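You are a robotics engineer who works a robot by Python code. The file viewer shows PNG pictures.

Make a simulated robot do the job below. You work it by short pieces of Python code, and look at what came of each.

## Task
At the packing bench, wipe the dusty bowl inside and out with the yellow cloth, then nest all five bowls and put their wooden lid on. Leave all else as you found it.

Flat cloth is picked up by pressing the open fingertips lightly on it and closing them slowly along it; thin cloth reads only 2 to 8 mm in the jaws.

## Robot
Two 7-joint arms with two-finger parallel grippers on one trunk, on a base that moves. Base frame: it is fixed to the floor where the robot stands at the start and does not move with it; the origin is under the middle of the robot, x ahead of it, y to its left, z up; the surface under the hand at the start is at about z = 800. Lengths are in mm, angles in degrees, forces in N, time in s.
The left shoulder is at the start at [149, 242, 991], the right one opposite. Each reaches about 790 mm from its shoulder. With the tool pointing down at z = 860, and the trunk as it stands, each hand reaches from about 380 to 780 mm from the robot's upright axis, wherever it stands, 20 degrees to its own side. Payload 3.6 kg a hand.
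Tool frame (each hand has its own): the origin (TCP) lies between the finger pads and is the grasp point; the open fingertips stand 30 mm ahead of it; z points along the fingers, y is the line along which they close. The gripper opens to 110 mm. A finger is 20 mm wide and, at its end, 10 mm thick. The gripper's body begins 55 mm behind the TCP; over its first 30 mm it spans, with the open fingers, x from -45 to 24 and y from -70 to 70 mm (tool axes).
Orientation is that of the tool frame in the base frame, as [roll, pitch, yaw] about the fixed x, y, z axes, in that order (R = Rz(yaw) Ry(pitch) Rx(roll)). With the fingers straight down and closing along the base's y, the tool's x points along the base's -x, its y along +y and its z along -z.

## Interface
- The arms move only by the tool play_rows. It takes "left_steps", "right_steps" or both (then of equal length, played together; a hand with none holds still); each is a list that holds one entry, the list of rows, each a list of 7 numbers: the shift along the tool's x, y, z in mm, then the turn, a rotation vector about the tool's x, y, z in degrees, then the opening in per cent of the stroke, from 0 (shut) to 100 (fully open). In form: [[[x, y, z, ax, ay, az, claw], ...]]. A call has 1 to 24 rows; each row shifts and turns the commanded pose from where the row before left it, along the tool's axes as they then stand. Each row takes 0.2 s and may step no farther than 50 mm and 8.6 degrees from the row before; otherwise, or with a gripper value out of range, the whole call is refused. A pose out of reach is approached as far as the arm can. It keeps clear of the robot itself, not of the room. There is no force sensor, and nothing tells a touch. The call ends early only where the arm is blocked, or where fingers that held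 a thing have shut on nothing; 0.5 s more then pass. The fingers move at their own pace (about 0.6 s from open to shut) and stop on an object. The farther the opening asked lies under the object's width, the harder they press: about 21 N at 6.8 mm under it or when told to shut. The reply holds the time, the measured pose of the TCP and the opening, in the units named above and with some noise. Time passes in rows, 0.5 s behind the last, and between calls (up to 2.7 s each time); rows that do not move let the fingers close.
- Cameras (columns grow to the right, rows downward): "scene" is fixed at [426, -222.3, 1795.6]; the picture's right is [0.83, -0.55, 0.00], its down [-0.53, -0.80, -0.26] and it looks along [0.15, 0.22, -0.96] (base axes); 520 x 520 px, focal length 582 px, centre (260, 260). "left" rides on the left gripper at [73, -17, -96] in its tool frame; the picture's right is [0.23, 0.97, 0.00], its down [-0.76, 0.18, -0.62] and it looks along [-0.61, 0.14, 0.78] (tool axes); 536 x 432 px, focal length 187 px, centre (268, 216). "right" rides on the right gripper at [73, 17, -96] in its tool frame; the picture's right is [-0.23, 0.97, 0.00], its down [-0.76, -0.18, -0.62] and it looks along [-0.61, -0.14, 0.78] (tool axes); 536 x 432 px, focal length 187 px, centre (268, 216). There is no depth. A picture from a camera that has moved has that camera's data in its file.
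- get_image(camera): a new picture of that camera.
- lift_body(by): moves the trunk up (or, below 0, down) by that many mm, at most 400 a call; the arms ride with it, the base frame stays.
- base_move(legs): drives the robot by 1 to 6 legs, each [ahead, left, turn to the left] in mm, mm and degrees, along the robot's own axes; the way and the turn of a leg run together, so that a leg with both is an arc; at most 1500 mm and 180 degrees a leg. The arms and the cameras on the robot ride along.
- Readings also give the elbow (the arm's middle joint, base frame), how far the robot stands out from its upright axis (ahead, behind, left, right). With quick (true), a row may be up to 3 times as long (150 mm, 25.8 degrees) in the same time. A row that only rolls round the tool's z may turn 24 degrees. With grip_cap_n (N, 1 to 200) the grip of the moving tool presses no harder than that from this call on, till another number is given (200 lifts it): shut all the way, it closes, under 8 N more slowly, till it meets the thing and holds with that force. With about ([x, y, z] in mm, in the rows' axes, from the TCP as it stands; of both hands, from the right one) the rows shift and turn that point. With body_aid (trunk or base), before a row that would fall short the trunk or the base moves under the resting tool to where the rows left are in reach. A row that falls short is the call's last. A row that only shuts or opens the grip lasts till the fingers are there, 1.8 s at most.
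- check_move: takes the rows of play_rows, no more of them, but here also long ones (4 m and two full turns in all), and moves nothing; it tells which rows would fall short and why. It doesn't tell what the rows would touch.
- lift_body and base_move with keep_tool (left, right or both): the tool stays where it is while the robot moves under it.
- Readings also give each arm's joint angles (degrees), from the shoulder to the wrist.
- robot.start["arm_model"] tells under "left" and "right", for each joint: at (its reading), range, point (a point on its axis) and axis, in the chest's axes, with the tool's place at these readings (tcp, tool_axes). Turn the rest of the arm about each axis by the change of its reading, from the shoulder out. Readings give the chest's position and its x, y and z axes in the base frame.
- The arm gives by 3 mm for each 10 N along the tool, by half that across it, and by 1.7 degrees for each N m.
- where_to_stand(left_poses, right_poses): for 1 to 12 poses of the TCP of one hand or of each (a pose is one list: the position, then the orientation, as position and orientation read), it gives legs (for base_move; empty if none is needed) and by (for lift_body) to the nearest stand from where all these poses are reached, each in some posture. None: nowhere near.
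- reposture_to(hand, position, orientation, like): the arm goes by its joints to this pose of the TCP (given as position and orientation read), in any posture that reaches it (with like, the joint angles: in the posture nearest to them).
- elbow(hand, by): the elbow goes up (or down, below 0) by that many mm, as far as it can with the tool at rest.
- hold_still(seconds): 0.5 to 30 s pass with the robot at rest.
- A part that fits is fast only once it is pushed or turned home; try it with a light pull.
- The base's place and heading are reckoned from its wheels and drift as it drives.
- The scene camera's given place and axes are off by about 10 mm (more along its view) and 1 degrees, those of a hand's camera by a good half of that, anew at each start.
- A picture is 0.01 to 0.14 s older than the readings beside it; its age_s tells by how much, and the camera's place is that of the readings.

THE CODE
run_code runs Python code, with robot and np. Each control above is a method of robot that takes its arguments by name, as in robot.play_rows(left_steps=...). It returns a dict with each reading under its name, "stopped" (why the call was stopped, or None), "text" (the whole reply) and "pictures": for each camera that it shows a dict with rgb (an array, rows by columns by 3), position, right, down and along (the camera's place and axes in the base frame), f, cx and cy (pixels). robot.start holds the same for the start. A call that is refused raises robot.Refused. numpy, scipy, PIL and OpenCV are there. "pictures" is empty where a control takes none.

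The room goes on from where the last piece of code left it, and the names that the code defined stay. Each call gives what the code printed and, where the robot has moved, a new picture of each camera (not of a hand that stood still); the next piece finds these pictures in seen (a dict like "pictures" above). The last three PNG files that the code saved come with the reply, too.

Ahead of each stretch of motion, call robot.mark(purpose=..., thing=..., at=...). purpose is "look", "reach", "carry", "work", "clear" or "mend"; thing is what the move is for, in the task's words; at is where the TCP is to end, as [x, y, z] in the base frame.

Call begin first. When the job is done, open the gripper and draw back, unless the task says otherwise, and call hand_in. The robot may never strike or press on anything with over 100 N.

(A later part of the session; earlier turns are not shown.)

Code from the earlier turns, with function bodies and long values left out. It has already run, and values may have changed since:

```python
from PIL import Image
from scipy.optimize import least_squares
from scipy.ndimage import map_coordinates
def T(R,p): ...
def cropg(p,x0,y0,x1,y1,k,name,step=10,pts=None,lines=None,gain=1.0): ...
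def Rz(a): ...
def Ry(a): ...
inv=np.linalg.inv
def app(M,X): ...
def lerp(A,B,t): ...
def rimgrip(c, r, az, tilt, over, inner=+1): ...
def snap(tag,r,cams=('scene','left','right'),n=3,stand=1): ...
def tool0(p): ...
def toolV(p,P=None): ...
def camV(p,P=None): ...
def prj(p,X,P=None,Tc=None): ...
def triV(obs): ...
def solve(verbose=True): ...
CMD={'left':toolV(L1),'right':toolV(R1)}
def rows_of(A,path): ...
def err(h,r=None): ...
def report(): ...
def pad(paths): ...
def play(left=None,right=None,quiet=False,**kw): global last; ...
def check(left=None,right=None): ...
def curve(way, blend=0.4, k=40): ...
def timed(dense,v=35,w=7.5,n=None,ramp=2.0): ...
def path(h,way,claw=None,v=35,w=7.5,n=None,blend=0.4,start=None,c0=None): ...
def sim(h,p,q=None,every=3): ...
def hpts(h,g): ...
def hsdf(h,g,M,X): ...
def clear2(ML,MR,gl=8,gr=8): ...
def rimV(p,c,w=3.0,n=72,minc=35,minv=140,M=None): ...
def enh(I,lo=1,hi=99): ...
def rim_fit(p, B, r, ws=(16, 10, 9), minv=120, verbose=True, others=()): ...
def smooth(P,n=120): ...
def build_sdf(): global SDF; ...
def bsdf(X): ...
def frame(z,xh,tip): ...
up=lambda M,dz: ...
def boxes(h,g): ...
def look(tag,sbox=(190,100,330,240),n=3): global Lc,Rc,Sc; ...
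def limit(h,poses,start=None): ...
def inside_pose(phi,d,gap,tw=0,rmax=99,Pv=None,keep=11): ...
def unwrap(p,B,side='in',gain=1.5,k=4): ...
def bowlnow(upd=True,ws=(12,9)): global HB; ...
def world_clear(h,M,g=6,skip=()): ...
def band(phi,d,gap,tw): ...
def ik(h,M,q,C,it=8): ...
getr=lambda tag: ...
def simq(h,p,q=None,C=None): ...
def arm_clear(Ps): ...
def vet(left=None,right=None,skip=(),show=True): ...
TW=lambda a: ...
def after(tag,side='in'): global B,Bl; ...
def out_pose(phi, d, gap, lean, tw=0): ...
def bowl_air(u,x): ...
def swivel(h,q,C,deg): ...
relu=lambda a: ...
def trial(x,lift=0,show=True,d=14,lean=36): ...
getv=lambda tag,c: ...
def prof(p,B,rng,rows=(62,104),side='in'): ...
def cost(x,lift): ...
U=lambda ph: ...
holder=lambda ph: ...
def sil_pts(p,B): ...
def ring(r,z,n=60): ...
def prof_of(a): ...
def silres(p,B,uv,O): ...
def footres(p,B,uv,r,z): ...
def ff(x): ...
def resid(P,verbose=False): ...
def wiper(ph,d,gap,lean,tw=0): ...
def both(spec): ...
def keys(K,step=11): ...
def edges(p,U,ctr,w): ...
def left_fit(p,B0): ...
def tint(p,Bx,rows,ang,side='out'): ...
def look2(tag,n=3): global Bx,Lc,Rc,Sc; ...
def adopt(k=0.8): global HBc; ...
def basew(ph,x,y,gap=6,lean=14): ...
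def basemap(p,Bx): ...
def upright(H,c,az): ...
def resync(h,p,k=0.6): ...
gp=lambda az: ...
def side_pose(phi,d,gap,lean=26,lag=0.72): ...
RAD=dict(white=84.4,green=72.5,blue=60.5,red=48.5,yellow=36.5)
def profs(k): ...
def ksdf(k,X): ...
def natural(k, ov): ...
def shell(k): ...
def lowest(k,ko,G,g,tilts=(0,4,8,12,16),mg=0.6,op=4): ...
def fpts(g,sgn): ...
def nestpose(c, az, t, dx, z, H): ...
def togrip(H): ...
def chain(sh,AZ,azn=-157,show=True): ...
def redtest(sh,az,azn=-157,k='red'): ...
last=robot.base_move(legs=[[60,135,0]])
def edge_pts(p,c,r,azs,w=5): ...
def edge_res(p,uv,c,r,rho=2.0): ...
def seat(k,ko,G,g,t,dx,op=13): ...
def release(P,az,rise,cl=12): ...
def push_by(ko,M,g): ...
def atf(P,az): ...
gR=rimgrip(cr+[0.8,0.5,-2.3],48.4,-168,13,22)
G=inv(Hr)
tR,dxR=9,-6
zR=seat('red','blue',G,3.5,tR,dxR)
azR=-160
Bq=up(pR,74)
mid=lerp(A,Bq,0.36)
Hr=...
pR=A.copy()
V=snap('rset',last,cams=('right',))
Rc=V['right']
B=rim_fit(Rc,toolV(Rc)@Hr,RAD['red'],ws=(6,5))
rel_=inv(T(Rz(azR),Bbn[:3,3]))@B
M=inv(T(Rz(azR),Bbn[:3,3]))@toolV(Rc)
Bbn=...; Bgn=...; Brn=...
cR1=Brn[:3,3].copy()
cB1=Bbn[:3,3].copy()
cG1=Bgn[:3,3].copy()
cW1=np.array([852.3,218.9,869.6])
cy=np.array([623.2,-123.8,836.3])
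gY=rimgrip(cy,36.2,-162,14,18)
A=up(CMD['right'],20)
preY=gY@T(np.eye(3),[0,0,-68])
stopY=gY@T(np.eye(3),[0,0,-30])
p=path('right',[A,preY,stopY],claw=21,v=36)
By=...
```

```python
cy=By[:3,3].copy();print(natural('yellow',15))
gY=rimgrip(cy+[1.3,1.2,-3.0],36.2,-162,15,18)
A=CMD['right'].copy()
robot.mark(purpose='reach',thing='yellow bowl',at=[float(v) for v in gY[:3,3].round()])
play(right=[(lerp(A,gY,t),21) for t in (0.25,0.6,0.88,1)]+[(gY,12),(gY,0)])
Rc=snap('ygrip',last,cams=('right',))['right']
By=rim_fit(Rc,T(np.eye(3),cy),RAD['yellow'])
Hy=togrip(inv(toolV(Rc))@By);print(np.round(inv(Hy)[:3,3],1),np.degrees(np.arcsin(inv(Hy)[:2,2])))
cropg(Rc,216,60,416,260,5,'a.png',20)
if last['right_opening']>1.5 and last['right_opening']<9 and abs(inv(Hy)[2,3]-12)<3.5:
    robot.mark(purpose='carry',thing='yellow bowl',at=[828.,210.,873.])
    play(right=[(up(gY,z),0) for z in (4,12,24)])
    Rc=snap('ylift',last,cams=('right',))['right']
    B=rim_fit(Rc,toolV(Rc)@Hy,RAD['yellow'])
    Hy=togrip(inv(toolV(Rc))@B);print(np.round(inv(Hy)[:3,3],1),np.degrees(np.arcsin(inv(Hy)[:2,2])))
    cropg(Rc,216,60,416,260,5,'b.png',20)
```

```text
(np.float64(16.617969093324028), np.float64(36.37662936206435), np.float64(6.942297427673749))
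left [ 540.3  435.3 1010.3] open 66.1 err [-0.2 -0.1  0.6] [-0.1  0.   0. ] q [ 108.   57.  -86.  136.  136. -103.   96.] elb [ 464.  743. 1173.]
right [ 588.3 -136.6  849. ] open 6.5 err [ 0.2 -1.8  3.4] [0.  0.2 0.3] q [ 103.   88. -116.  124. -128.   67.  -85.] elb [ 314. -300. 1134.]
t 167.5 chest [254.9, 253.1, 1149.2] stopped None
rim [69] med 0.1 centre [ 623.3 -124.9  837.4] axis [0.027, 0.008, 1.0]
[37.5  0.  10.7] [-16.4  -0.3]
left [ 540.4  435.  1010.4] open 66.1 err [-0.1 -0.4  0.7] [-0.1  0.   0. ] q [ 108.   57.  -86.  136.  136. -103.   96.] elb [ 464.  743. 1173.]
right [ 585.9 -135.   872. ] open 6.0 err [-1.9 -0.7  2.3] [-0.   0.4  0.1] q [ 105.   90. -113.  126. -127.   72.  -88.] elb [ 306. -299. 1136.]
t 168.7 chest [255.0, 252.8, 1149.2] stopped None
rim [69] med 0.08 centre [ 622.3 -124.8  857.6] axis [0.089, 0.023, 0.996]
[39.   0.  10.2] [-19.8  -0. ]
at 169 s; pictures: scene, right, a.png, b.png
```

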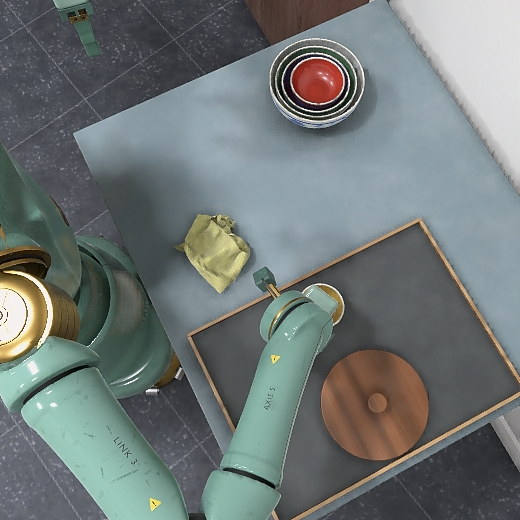

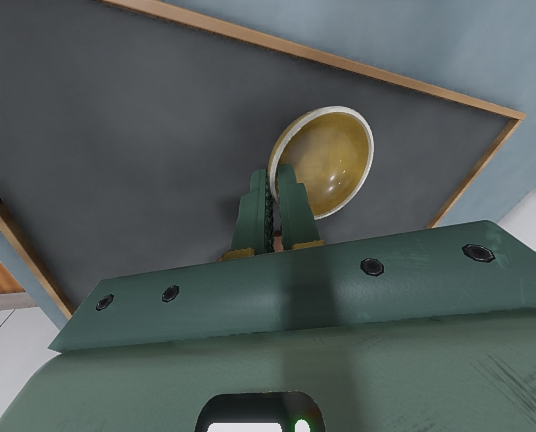

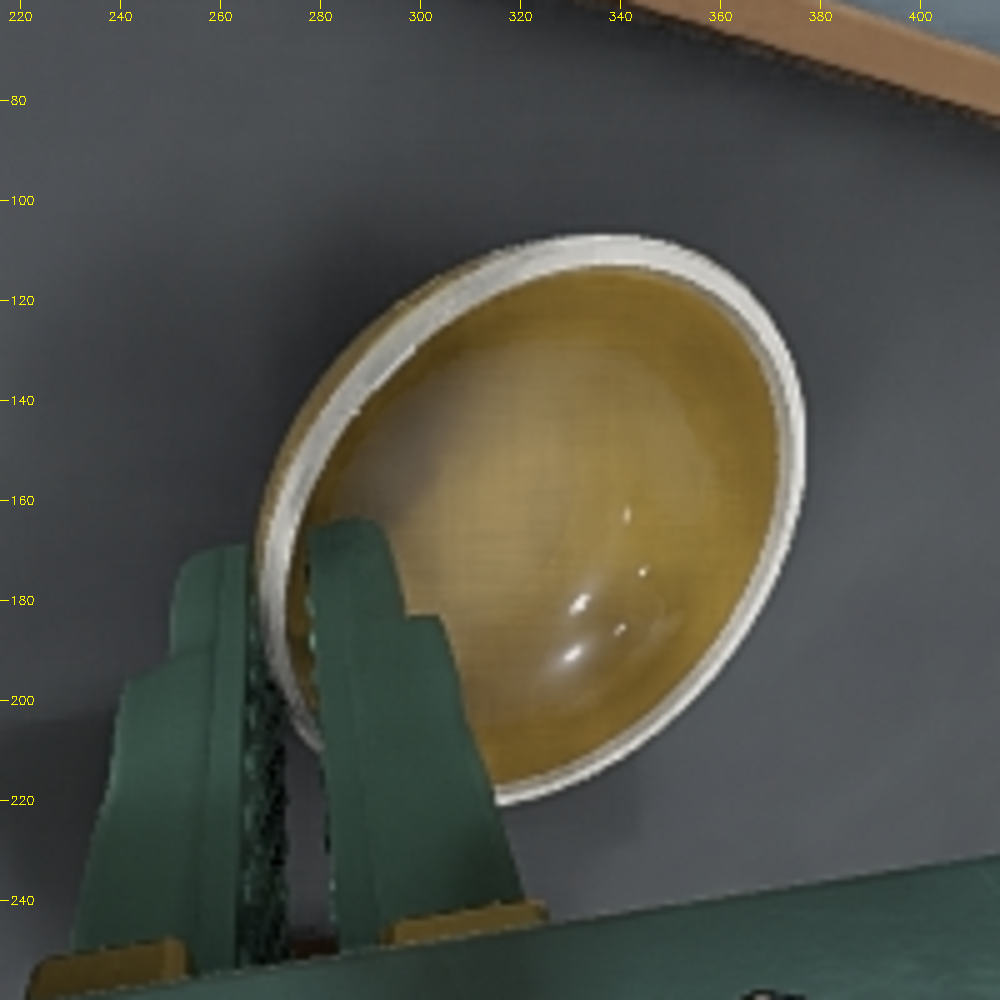

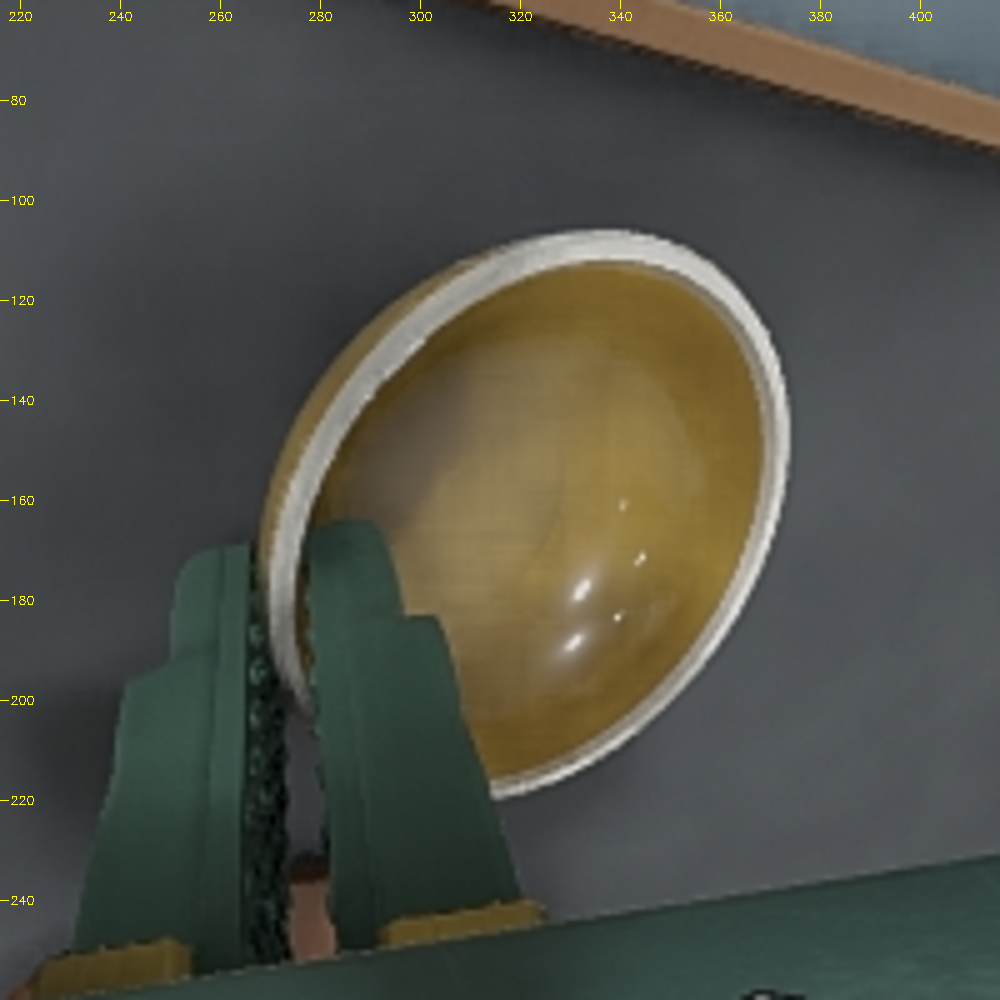

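```python
G=inv(Hy)
for t,dx in ((9,-6),(12,-6),(12,-7),(14,-7),(16,-7)):
    z=seat('yellow','red',G,6,t,dx);M=T(Ry(-t),[dx,0,z])@G;print('   ',[(g,round(push_by('red',M,g),1)) for g in (13,17,20,23)],'tip z',app(M,fpts(20,-1))[:,2].min().round(1),'blue',round(ksdf('blue',app(T(Rz(-160),cR1)@M,fpts(23,-1))-cB1).min(),1))
```

```text
9 -6 z -1.4 foot gap 0.2 side gap 0.8 finger 1.2 -1.9 foot centre -1.4
    [(13, np.float64(2.2)), (17, np.float64(4.5)), (20, np.float64(5.9)), (23, np.float64(7.3))] tip z -16.0 blue 8.0
12 -6 z -0.6 foot gap 0.2 side gap 1.2 finger 2.3 -1.1 foot centre 0.1
    [(13, np.float64(0.9)), (17, np.float64(3.1)), (20, np.float64(4.6)), (23, np.float64(6.0))] tip z -12.5 blue 10.4
12 -7 z -0.6 foot gap 0.2 side gap 0.5 finger 3.2 -0.2 foot centre -0.9
    [(13, np.float64(-0.1)), (17, np.float64(2.2)), (20, np.float64(3.6)), (23, np.float64(5.0))] tip z -12.5 blue 11.2
14 -7 z -0.2 foot gap 0.2 side gap 0.7 finger 3.8 0.5 foot centre 0.1
    [(13, np.float64(-0.6)), (17, np.float64(1.3)), (20, np.float64(3.0)), (23, np.float64(4.5))] tip z -10.3 blue 12.6
16 -7 z 0.2 foot gap 0.1 side gap 0.9 finger 4.4 1.0 foot centre 1.1
    [(13, np.float64(-1.1)), (17, np.float64(0.8)), (20, np.float64(2.3)), (23, np.float64(3.8))] tip z -8.0 blue 13.4
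at 169 s; pictures: none, as the robot has not moved
```

```python
tY,dxY,azY=14,-6.6,-159;zY=seat('yellow','red',G,6,tY,dxY)
pY=nestpose(cR1+[1.0,1.3,-1.0],azY,tY,dxY,zY,Hy)
p=path('right',[up(gY,92),up(pY,74),up(pY,22)],claw=0,v=32)
for M,c in p:
    Y=app(M@Hy,shell('yellow'));print(M[:3,3].round(),'low',Y[:,2].min().round(),round(ksdf('white',Y-cW1).min(),1),round(ksdf('red',Y-cR1).min(),1))
if vet(right=p,skip=('green','white','red','yellow')):
    robot.mark(purpose='carry',thing='yellow bowl',at=[float(v) for v in pY[:3,3].round()])
    play(right=p)
    look('yhov',sbox=(240,10,400,170))
    B=rim_fit(Rc,toolV(Rc)@Hy,RAD['yellow'],ws=(7,5,5))
    Hy=togrip(inv(toolV(Rc))@B);print(np.round(inv(Hy)[:3,3],1),np.degrees(np.arcsin(inv(Hy)[:2,2])))
    cropg(Rc,170,0,510,280,4,'b.png',20,pts=np.vstack([prj(Rc,ring(84.4,0)+cW1),prj(Rc,ring(RAD['red'],0)+cR1)]))
    print('target',app(T(Rz(azY),cR1),[dxY,0,zY]))
```

```text
14 -6.6 z -0.2 foot gap 0.2 side gap 1.0 finger 3.5 0.2 foot centre 0.5
[ 588. -135.  880.] low 836.0 213.2 249.2
[ 588. -135.  901.] low 857.0 213.2 249.2
[ 597. -122.  925.] low 880.0 213.4 250.2
[615. -96. 933.] low 887.0 213.9 250.9
[633. -71. 937.] low 891.0 214.1 251.3
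[651. -45. 939.] low 893.0 183.8 225.9
[669. -19. 941.] low 894.0 153.5 195.7
[687.   7. 942.] low 894.0 123.5 165.7
[706.  33. 943.] low 894.0 94.2 136.2
[724.  59. 944.] low 894.0 66.5 107.6
[742.  85. 945.] low 895.0 42.3 80.9
[761. 111. 945.] low 894.0 25.4 57.5
[779. 137. 945.] low 894.0 23.3 40.1
[797. 163. 944.] low 892.0 28.8 33.8
[815. 189. 941.] low 888.0 45.3 34.4
[831. 212. 929.] low 876.0 40.6 26.7
[831. 212. 907.] low 854.0 32.5 10.5
[831. 212. 897.] low 844.0 31.3 4.8
rows 18 hand-hand (np.float64(221.9), 'motor', 'cam', 14)
right ik 0.0 margins [59. 25. 34. 16. 37. 72. 77.] arm 158 white hand (116.9, 'bench', 'body') end elbow [ 587.   30. 1131.]
left [ 540.6  435.3 1010.3] open 66.1 err [ 0.  -0.1  0.5] [-0.1  0.1  0. ] q [ 108.   57.  -86.  136.  136. -103.   96.] elb [ 464.  743. 1173.]
right [830.1 212.1 898.4] open 6.0 err [-1.   0.   1.8] [0.  0.2 0.3] q [ 100.    2. -105.   46. -108.   88.  -94.] elb [ 588.   30. 1137.]
t 172.6 chest [255.3, 253.2, 1149.0] stopped None
rim [64] med 0.13 centre [862.1 224.6 881.9] axis [0.262, 0.107, 0.959]
[37.5  0.   6.2] [-22.  -0.]
target [863.4 223.3 856.5]
at 173 s; pictures: scene, right, a.png, c.png, b.png
```

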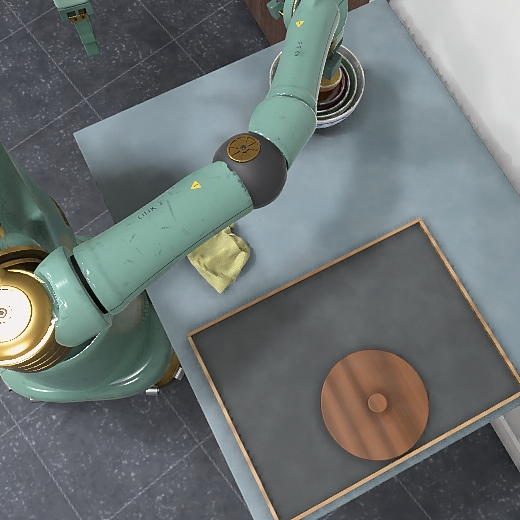

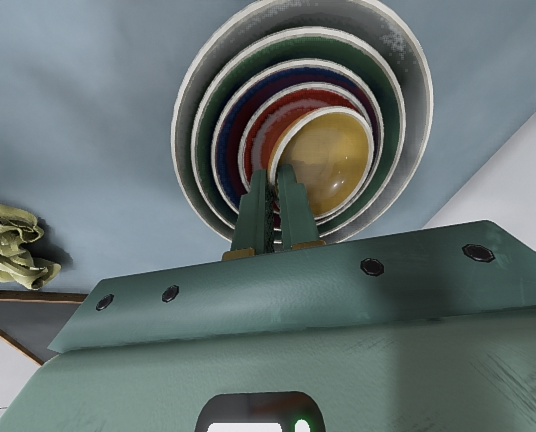

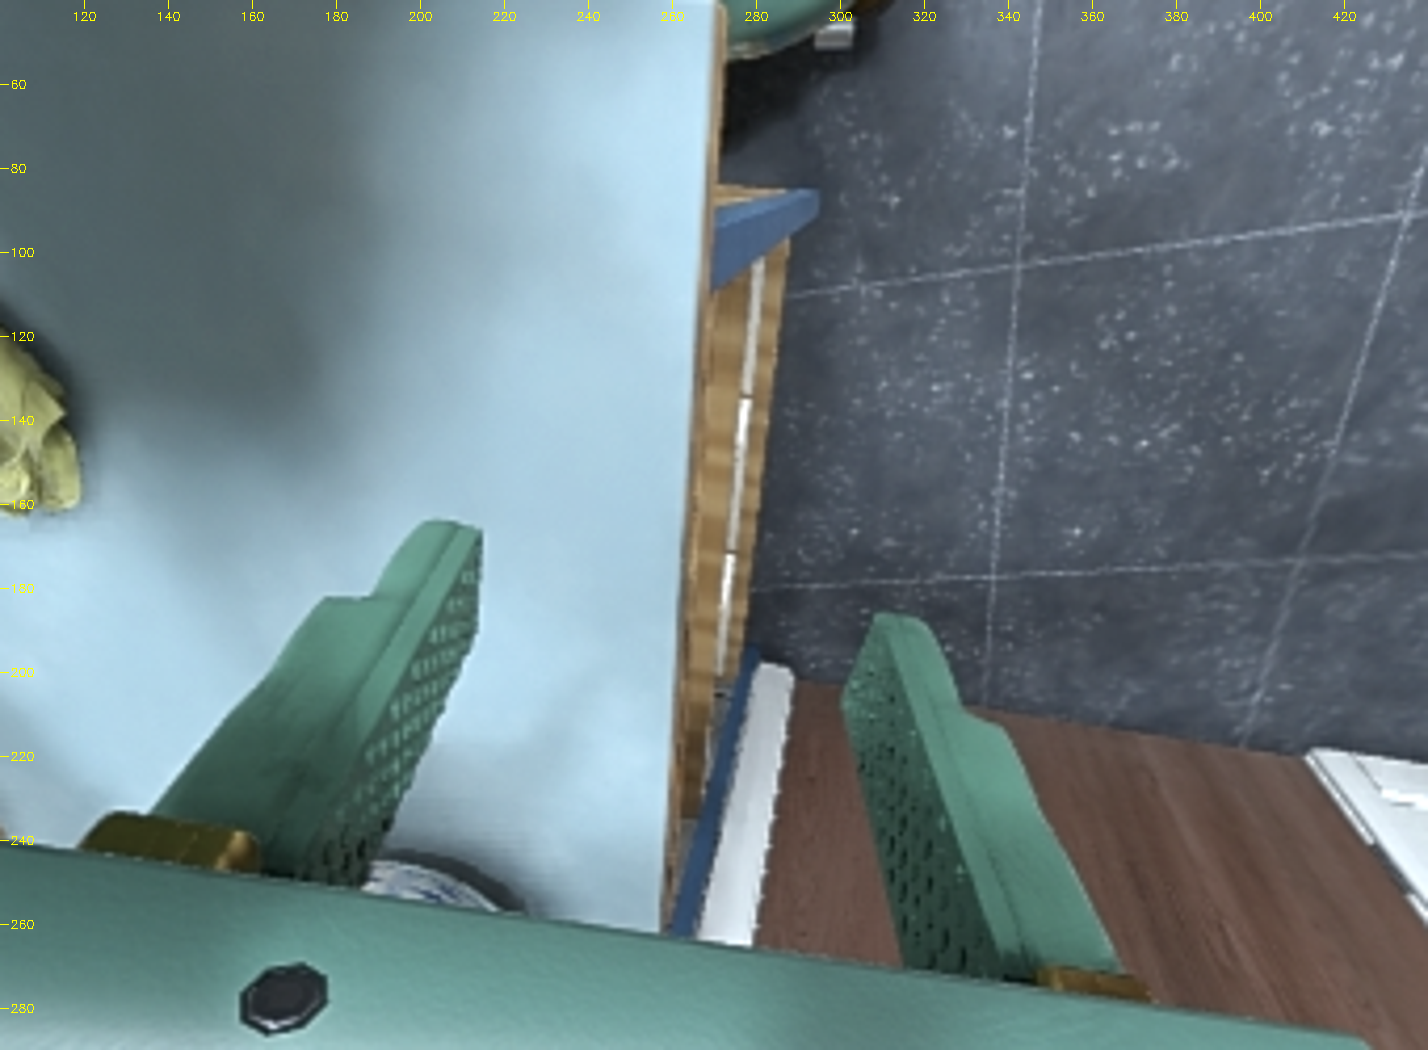

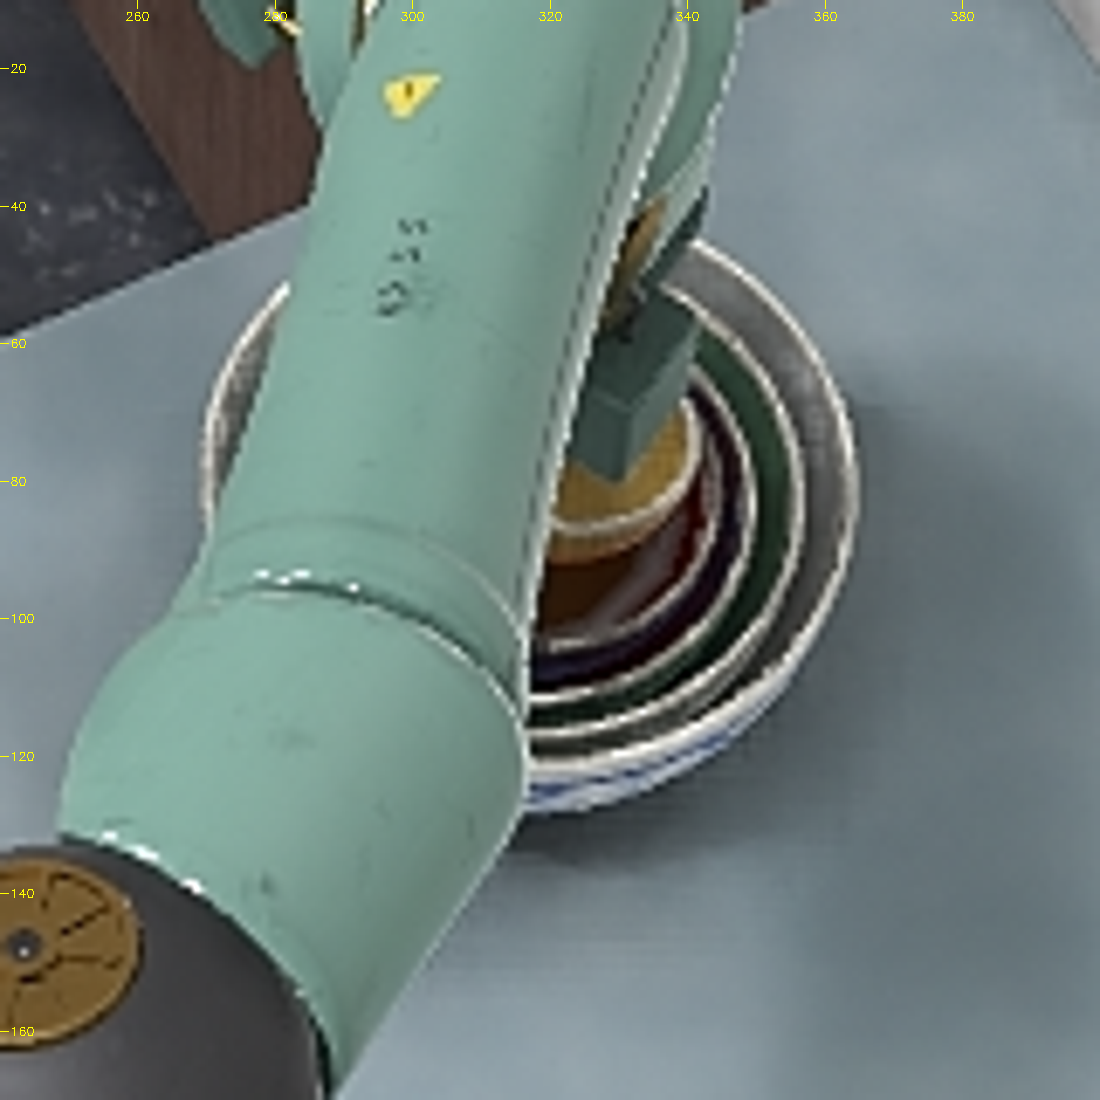

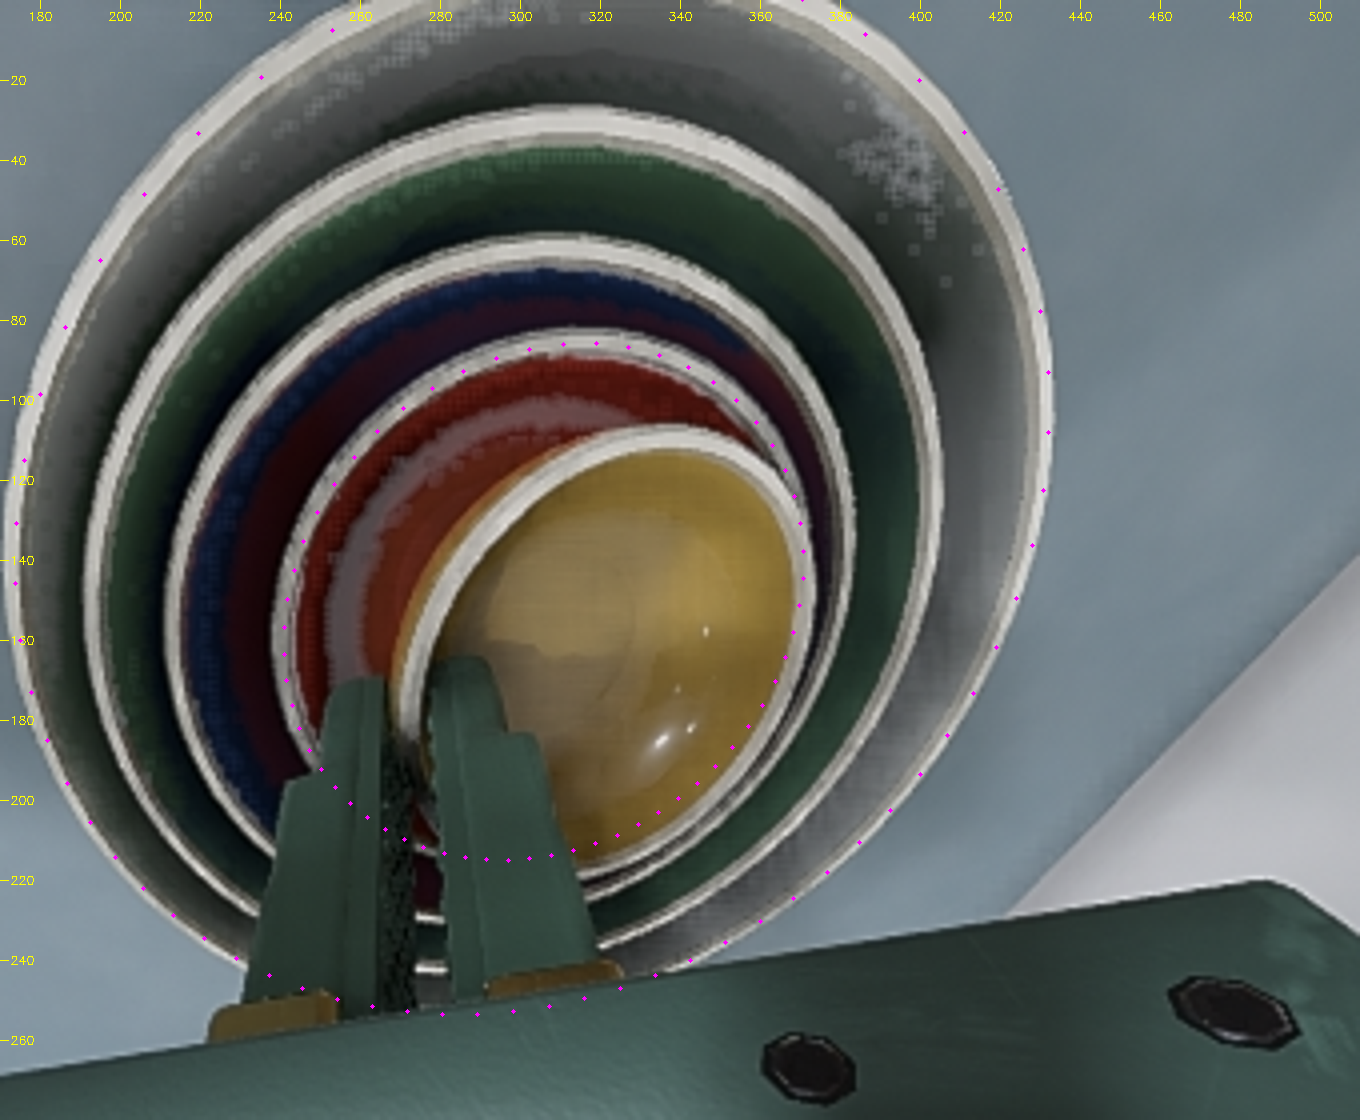

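```python
Hy=inv(G)
A=CMD['right'].copy();pY=A.copy();pY[:3,3]+=[-0.5,-0.8,-23.2]
play(right=[(lerp(A,pY,t),0) for t in (0.25,0.55,0.8,0.94,1)])
Rc=snap('yset',last,cams=('right',))['right']
B=rim_fit(Rc,toolV(Rc)@Hy,RAD['yellow'],ws=(5,5))
Brn=rim_fit(Rc,T(np.eye(3),cR1),RAD['red'],ws=(5,5))
rel_=inv(T(Rz(azY),Brn[:3,3]))@B;print(rel_[:3,3],(inv(T(Rz(azY),cR1))@toolV(Rc)@Hy)[:3,3],np.round(inv(Hy)@inv(toolV(Rc))@B,3).tolist())
cropg(Rc,150,0,490,280,4,'b.png',20,pts=prj(Rc,app(toolV(Rc)@Hy,ring(RAD['yellow'],0))))
M=inv(T(Rz(azY),Brn[:3,3]))@toolV(Rc);print([(g,round(push_by('red',M,g),1)) for g in (6,13,17,20,23)])
```

```text
left [ 540.2  435.2 1010.4] open 66.1 err [-0.4 -0.2  0.7] [-0.1  0.1  0. ] q [ 108.   57.  -86.  136.  136. -103.   96.] elb [ 464.  743. 1173.]
right [829.6 209.5 876.4] open 6.0 err [-1.1 -1.5  2.9] [0.1 0.1 0.2] q [  98.    2. -105.   46. -108.   86.  -93.] elb [ 585.   30. 1124.]
t 173.9 chest [254.8, 253.1, 1149.1] stopped None
rim [66] med 0.12 centre [862.4 221.7 857.7] axis [0.228, 0.077, 0.971]
rim [67] med 0.12 centre [856.7 220.5 857.3] axis [0.017, 0.005, 1.0]
[-5.7  1.   0.4] [-5.5  0.9  0.5] [[1.0, -0.0, 0.002, 0.553], [-0.0, 1.0, 0.008, 0.238], [-0.002, -0.008, 1.0, 0.383], [0.0, 0.0, 0.0, 1.0]]
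[(6, np.float64(-3.2)), (13, np.float64(0.2)), (17, np.float64(2.1)), (20, np.float64(3.6)), (23, np.float64(5.3))]
at 174 s; pictures: scene, right, b.png
```

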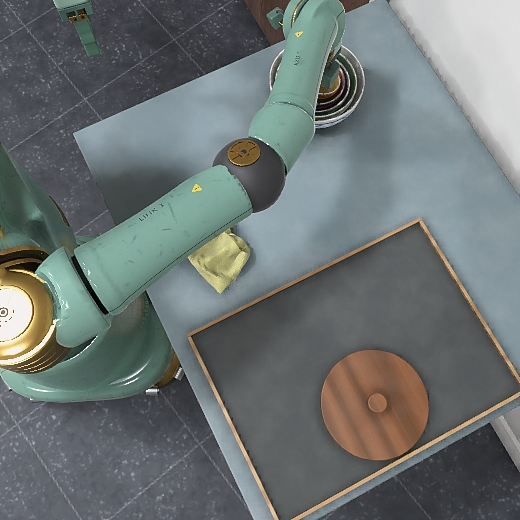

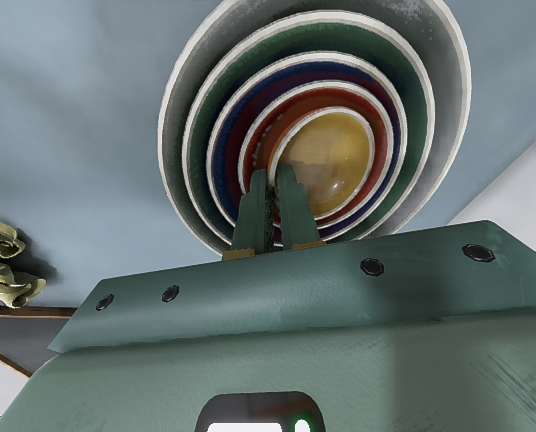

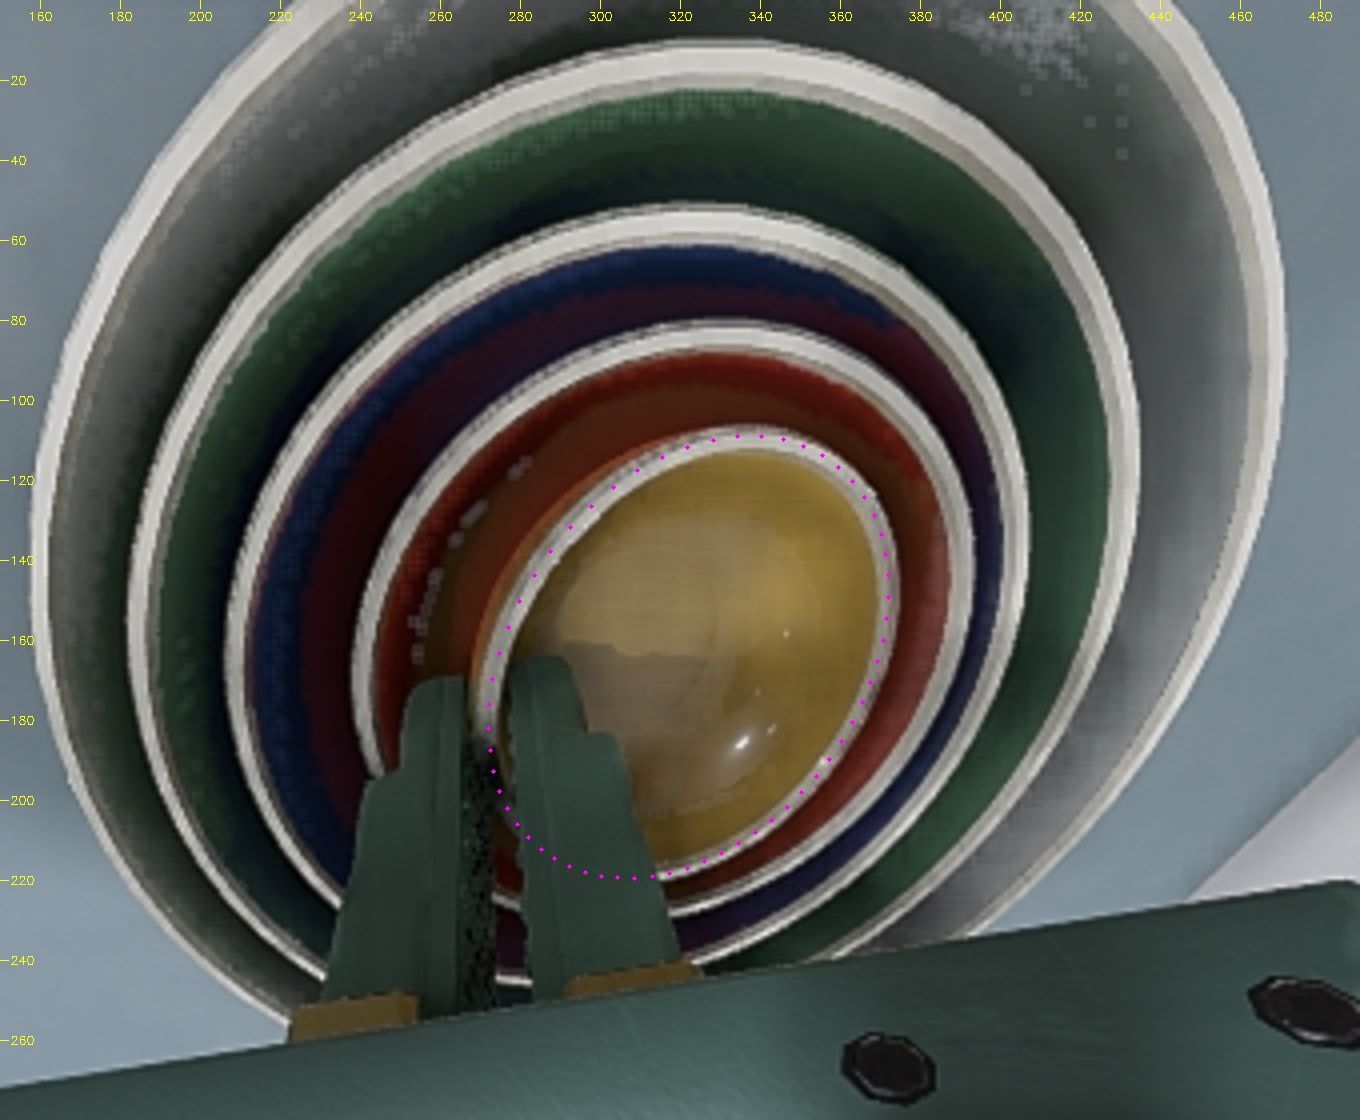

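```python
at=atf(pY,azY)
rel=[(at(0,-0.5),13),(at(0,0),21),(at(0,3),21),(at(0,10),21),(at(0.5,21),21),(at(3,36),21)]
robot.mark(purpose='clear',thing='yellow bowl',at=[float(v) for v in rel[-1][0][:3,3].round()])
play(right=rel)
look('yrel',sbox=(300,330,450,480))
Bw=rim_fit(Rc,T(np.eye(3),cW1),84.4,ws=(6,5,5))
Bgn=rim_fit(Rc,T(np.eye(3),cG1),RAD['green'],ws=(7,6,5,5))
Bbn=rim_fit(Rc,T(np.eye(3),cB1),RAD['blue'],ws=(7,6,5,5))
Brn=rim_fit(Rc,T(np.eye(3),cB1+[1,0,-4.5]),RAD['red'],ws=(7,6,5,4))
Byn=rim_fit(Rc,T(np.eye(3),cB1+[5,1.5,-9]),RAD['yellow'],ws=(7,6,5,4))
cropg(Rc,150,0,490,280,4,'a.png',20);
```

```text
left [ 540.5  435.3 1010.2] open 66.1 err [-0.1 -0.1  0.5] [-0.1  0.1  0. ] q [ 108.   57.  -86.  136.  136. -103.   96.] elb [ 464.  743. 1173.]
right [826.1 209.6 911.9] open 22.8 err [-1.8 -0.6  2.4] [ 0.1 -0.   0.3] q [ 102.    4. -105.   50. -108.   89.  -92.] elb [ 588.   19. 1147.]
t 176.0 chest [255.2, 253.1, 1149.0] stopped None
rim [68] med 0.09 centre [852.  219.5 870. ] axis [0.003, -0.001, 1.0]
rim [75] med 0.1 centre [850.7 219.2 865.7] axis [0.011, 0.0, 1.0]
rim [75] med 0.08 centre [850.9 219.4 861.1] axis [0.01, 0.005, 1.0]
rim [72] med 0.1 centre [849.9 220.  857. ] axis [0.002, 0.008, 1.0]
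rim [77] med 0.13 centre [855.8 222.  853.2] axis [0.015, 0.002, 1.0]
at 176 s; pictures: scene, right, b.png, c.png, a.png
```

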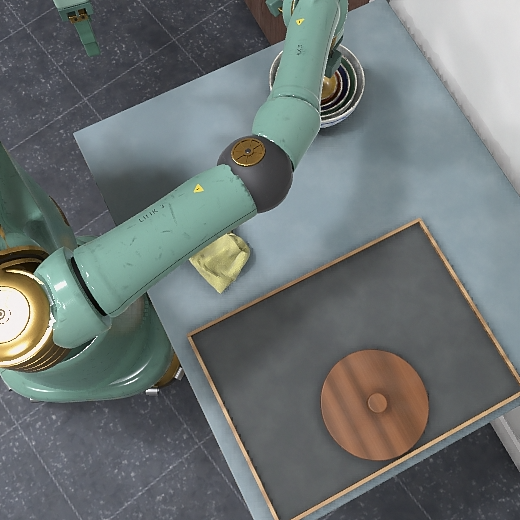

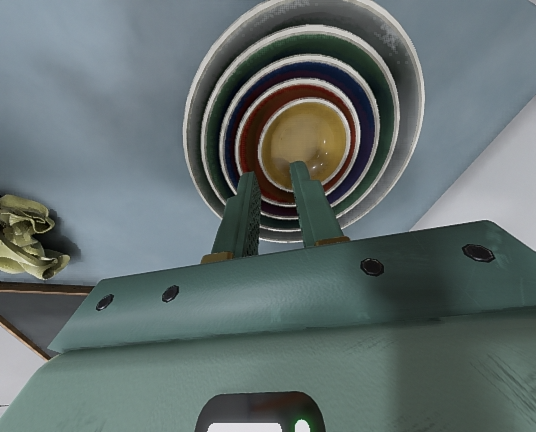

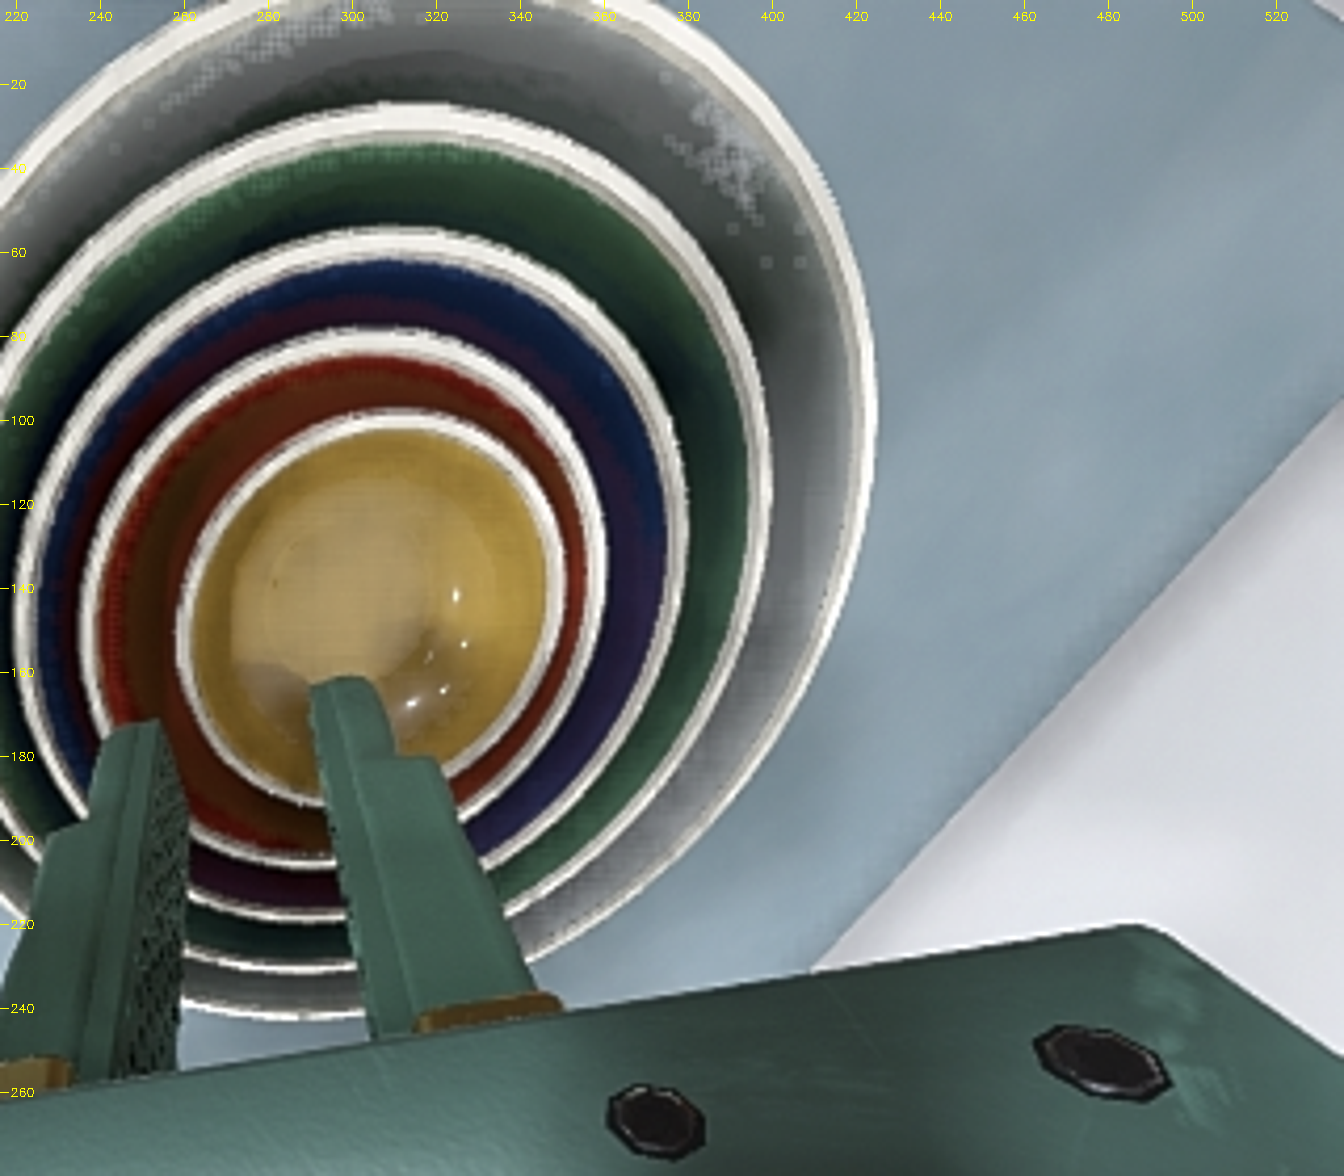

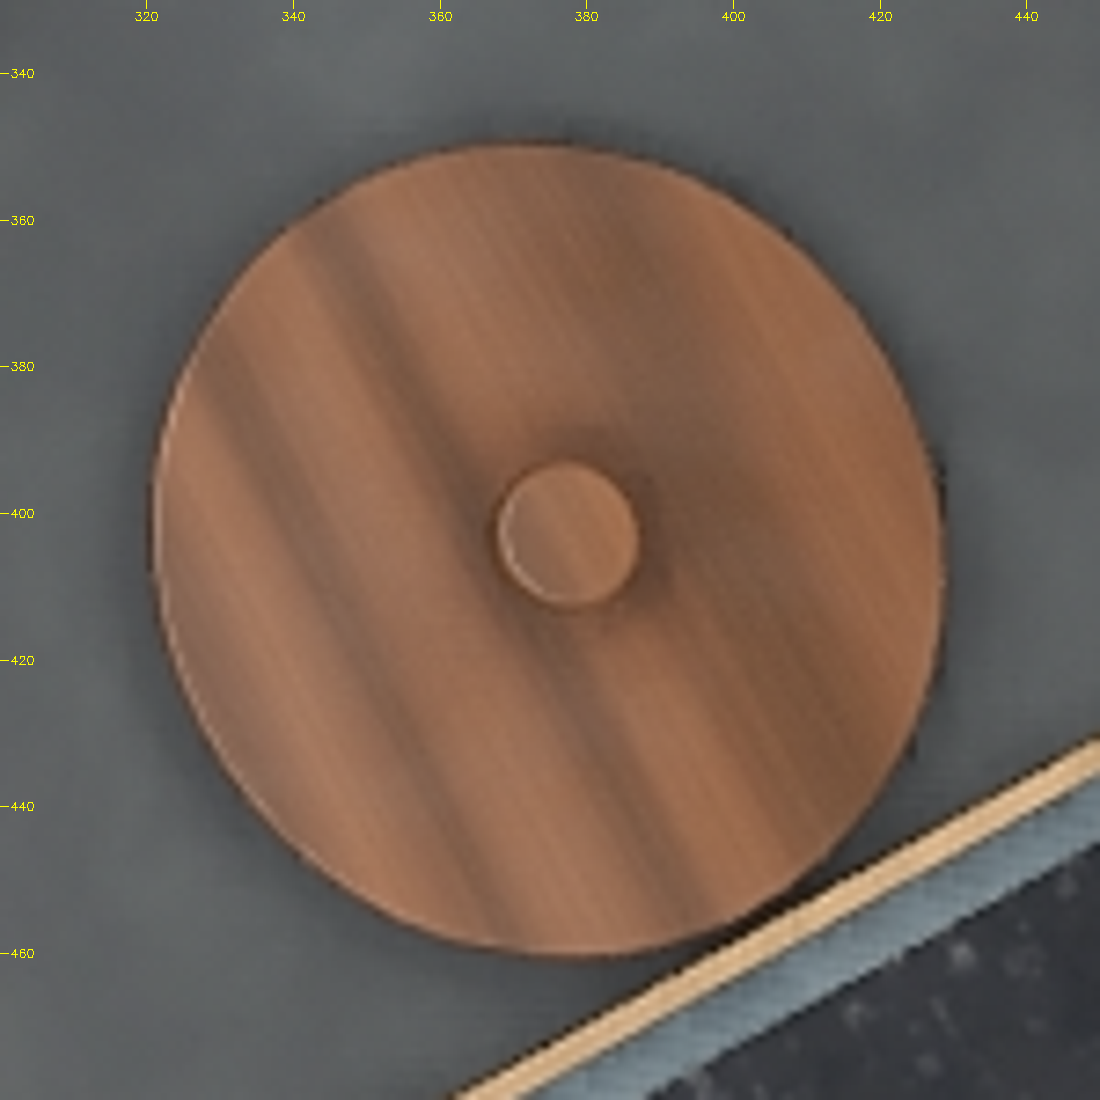

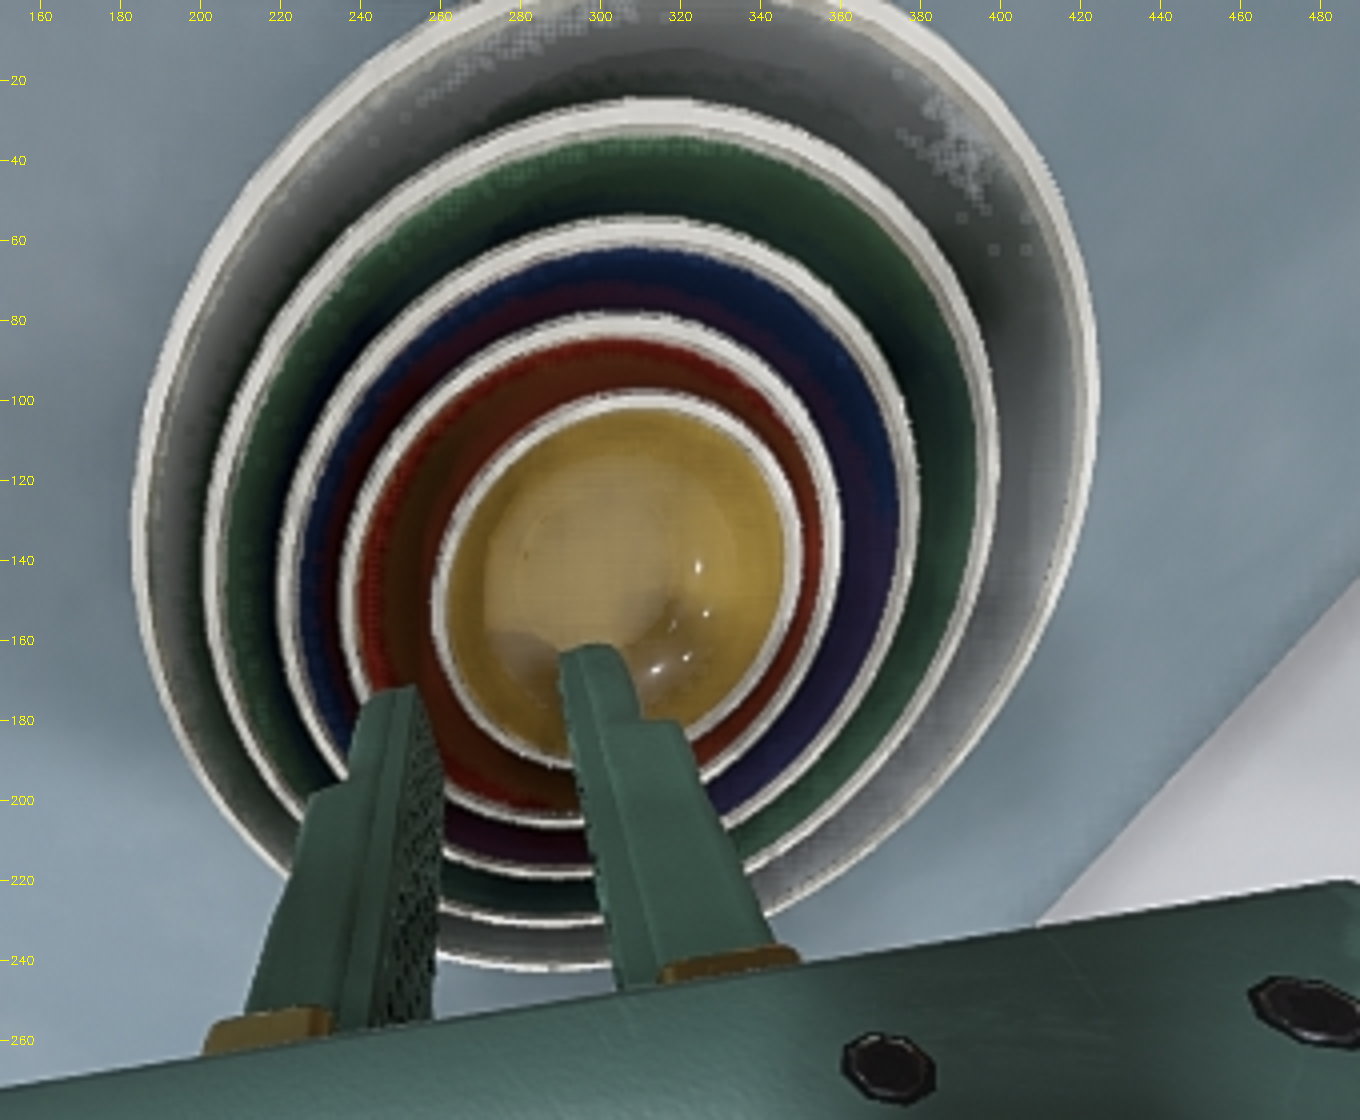

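```python
from scipy.spatial import ConvexHull
aa=np.linspace(0,2*np.pi,180,endpoint=False)
def circ(r,z): return np.c_[r*np.cos(aa),r*np.sin(aa),z+0*aa]
def hull(p,X):
    Tc=camV(p);X=X[(X-Tc[:3,3])@Tc[:3,2]>8];U=prj(p,X,Tc=Tc);return U,ConvexHull(U)
def sil_pts(p,X,w=6,minc=18):
    im=p['rgb'].astype(float);g=(im[...,0]-im[...,2])/(im.sum(2)+30)*300
    gr=(im[...,1]-0.5*(im[...,0]+im[...,2]))/(im.sum(2)+30)*300
    U,H=hull(p,X);V=U[H.vertices];out=[]
    for i in range(0,len(V),2):
        u=V[i];t=V[(i+1)%len(V)]-V[i-1];t/=np.linalg.norm(t);nn=np.array([t[1],-t[0]])
        if nn@(u-V.mean(0))<0: nn=-nn
        s=np.linspace(-w,w,61);uv=u+s[:,None]*nn
        if uv.min()<1 or uv[:,0].max()>g.shape[1]-1 or uv[:,1].max()>g.shape[0]-1: continue
        val=map_coordinates(g,[uv[:,1]-0.5,uv[:,0]-0.5],order=1);a,b=val[:6].mean(),val[-6:].mean()
        if a<25 or b>12 or a-b<minc: continue
        if map_coordinates(gr,[uv[-6:,1]-0.5,uv[-6:,0]-0.5],order=1).mean()>9: continue
        if map_coordinates(im.min(2),[uv[:,1]-0.5,uv[:,0]-0.5],order=1).max()>165 and not globals().get('ALLOW_BRIGHT'): continue
        th=(a+b)/2;j=np.nonzero(val>th)[0][-1]
        if j>=60: continue
        out.append(uv[j]+(uv[j+1]-uv[j])*(val[j]-th)/(val[j]-val[j+1]))
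    return np.array(out)
def sil_res(p,X,uv):
    U,H=hull(p,X);return (uv@H.equations[:,:2].T+H.equations[:,2]).max(1)
def disc(x): return np.vstack([circ(x[2]-0.8,x[3]),circ(x[2],x[3]-0.8),circ(x[2],x[4]+0.8),circ(x[2]-0.8,x[4])])+[x[0],x[1],0]
vs=[getv(t,'right') for t in ('rpre','rgrip','rlift','ggrip','ypre')]+[getv('yrel','scene')]
x=np.array([609,-302,88,820,813.])
for w in (10,6,4):
    obs=[(q,sil_pts(q,disc(x),w if q['cam']!='scene' else 3)) for q in vs];obs=[o for o in obs if len(o[1])>2]
    o=least_squares(lambda x:np.concatenate([sil_res(q,disc(x),uv) for q,uv in obs]),x,loss='cauchy',f_scale=0.7);x=o.x
    print(x.round(1),[len(u) for _,u in obs],np.median(abs(o.fun)).round(2))
xl=x.copy()
def knob(z1=845,z0=833,r=15.5,rs=11): return np.vstack([circ(r,z1),circ(r,z0),circ(rs,xl[3])])[::5]+[xl[0],xl[1],0]
q=vs[0];A=cropg(q,430,95,520,170,9,None,10,pts=prj(q,knob()),gain=1.3)
q=vs[2];Bm=cropg(q,435,100,525,175,9,None,10,pts=prj(q,knob()),gain=1.5)
q=vs[1];Cm=cropg(q,446,105,536,180,9,None,10,pts=prj(q,knob()),gain=1.5)
q=vs[5];Dm=cropg(q,362,390,392,415,27,None,10,pts=prj(q,knob()),gain=1.3)
Image.fromarray(np.vstack([np.hstack([A,Bm]),np.hstack([Cm,Dm])])).save('a.png')
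q=vs[1];cropg(q,380,0,536,230,5.5,'b.png',20,pts=prj(q,disc(xl)[::6]),gain=1.8);
```

```text
[ 610.4 -301.3   88.2  816.4  811. ] [40, 25, 39, 37, 7, 82] 0.39
[ 610.3 -301.2   88.1  816.5  810.7] [50, 32, 37, 38, 7, 83] 0.41
[ 610.3 -301.1   88.   816.5  811. ] [48, 33, 35, 38, 8, 83] 0.38
at 176 s; pictures: a.png, b.png
```

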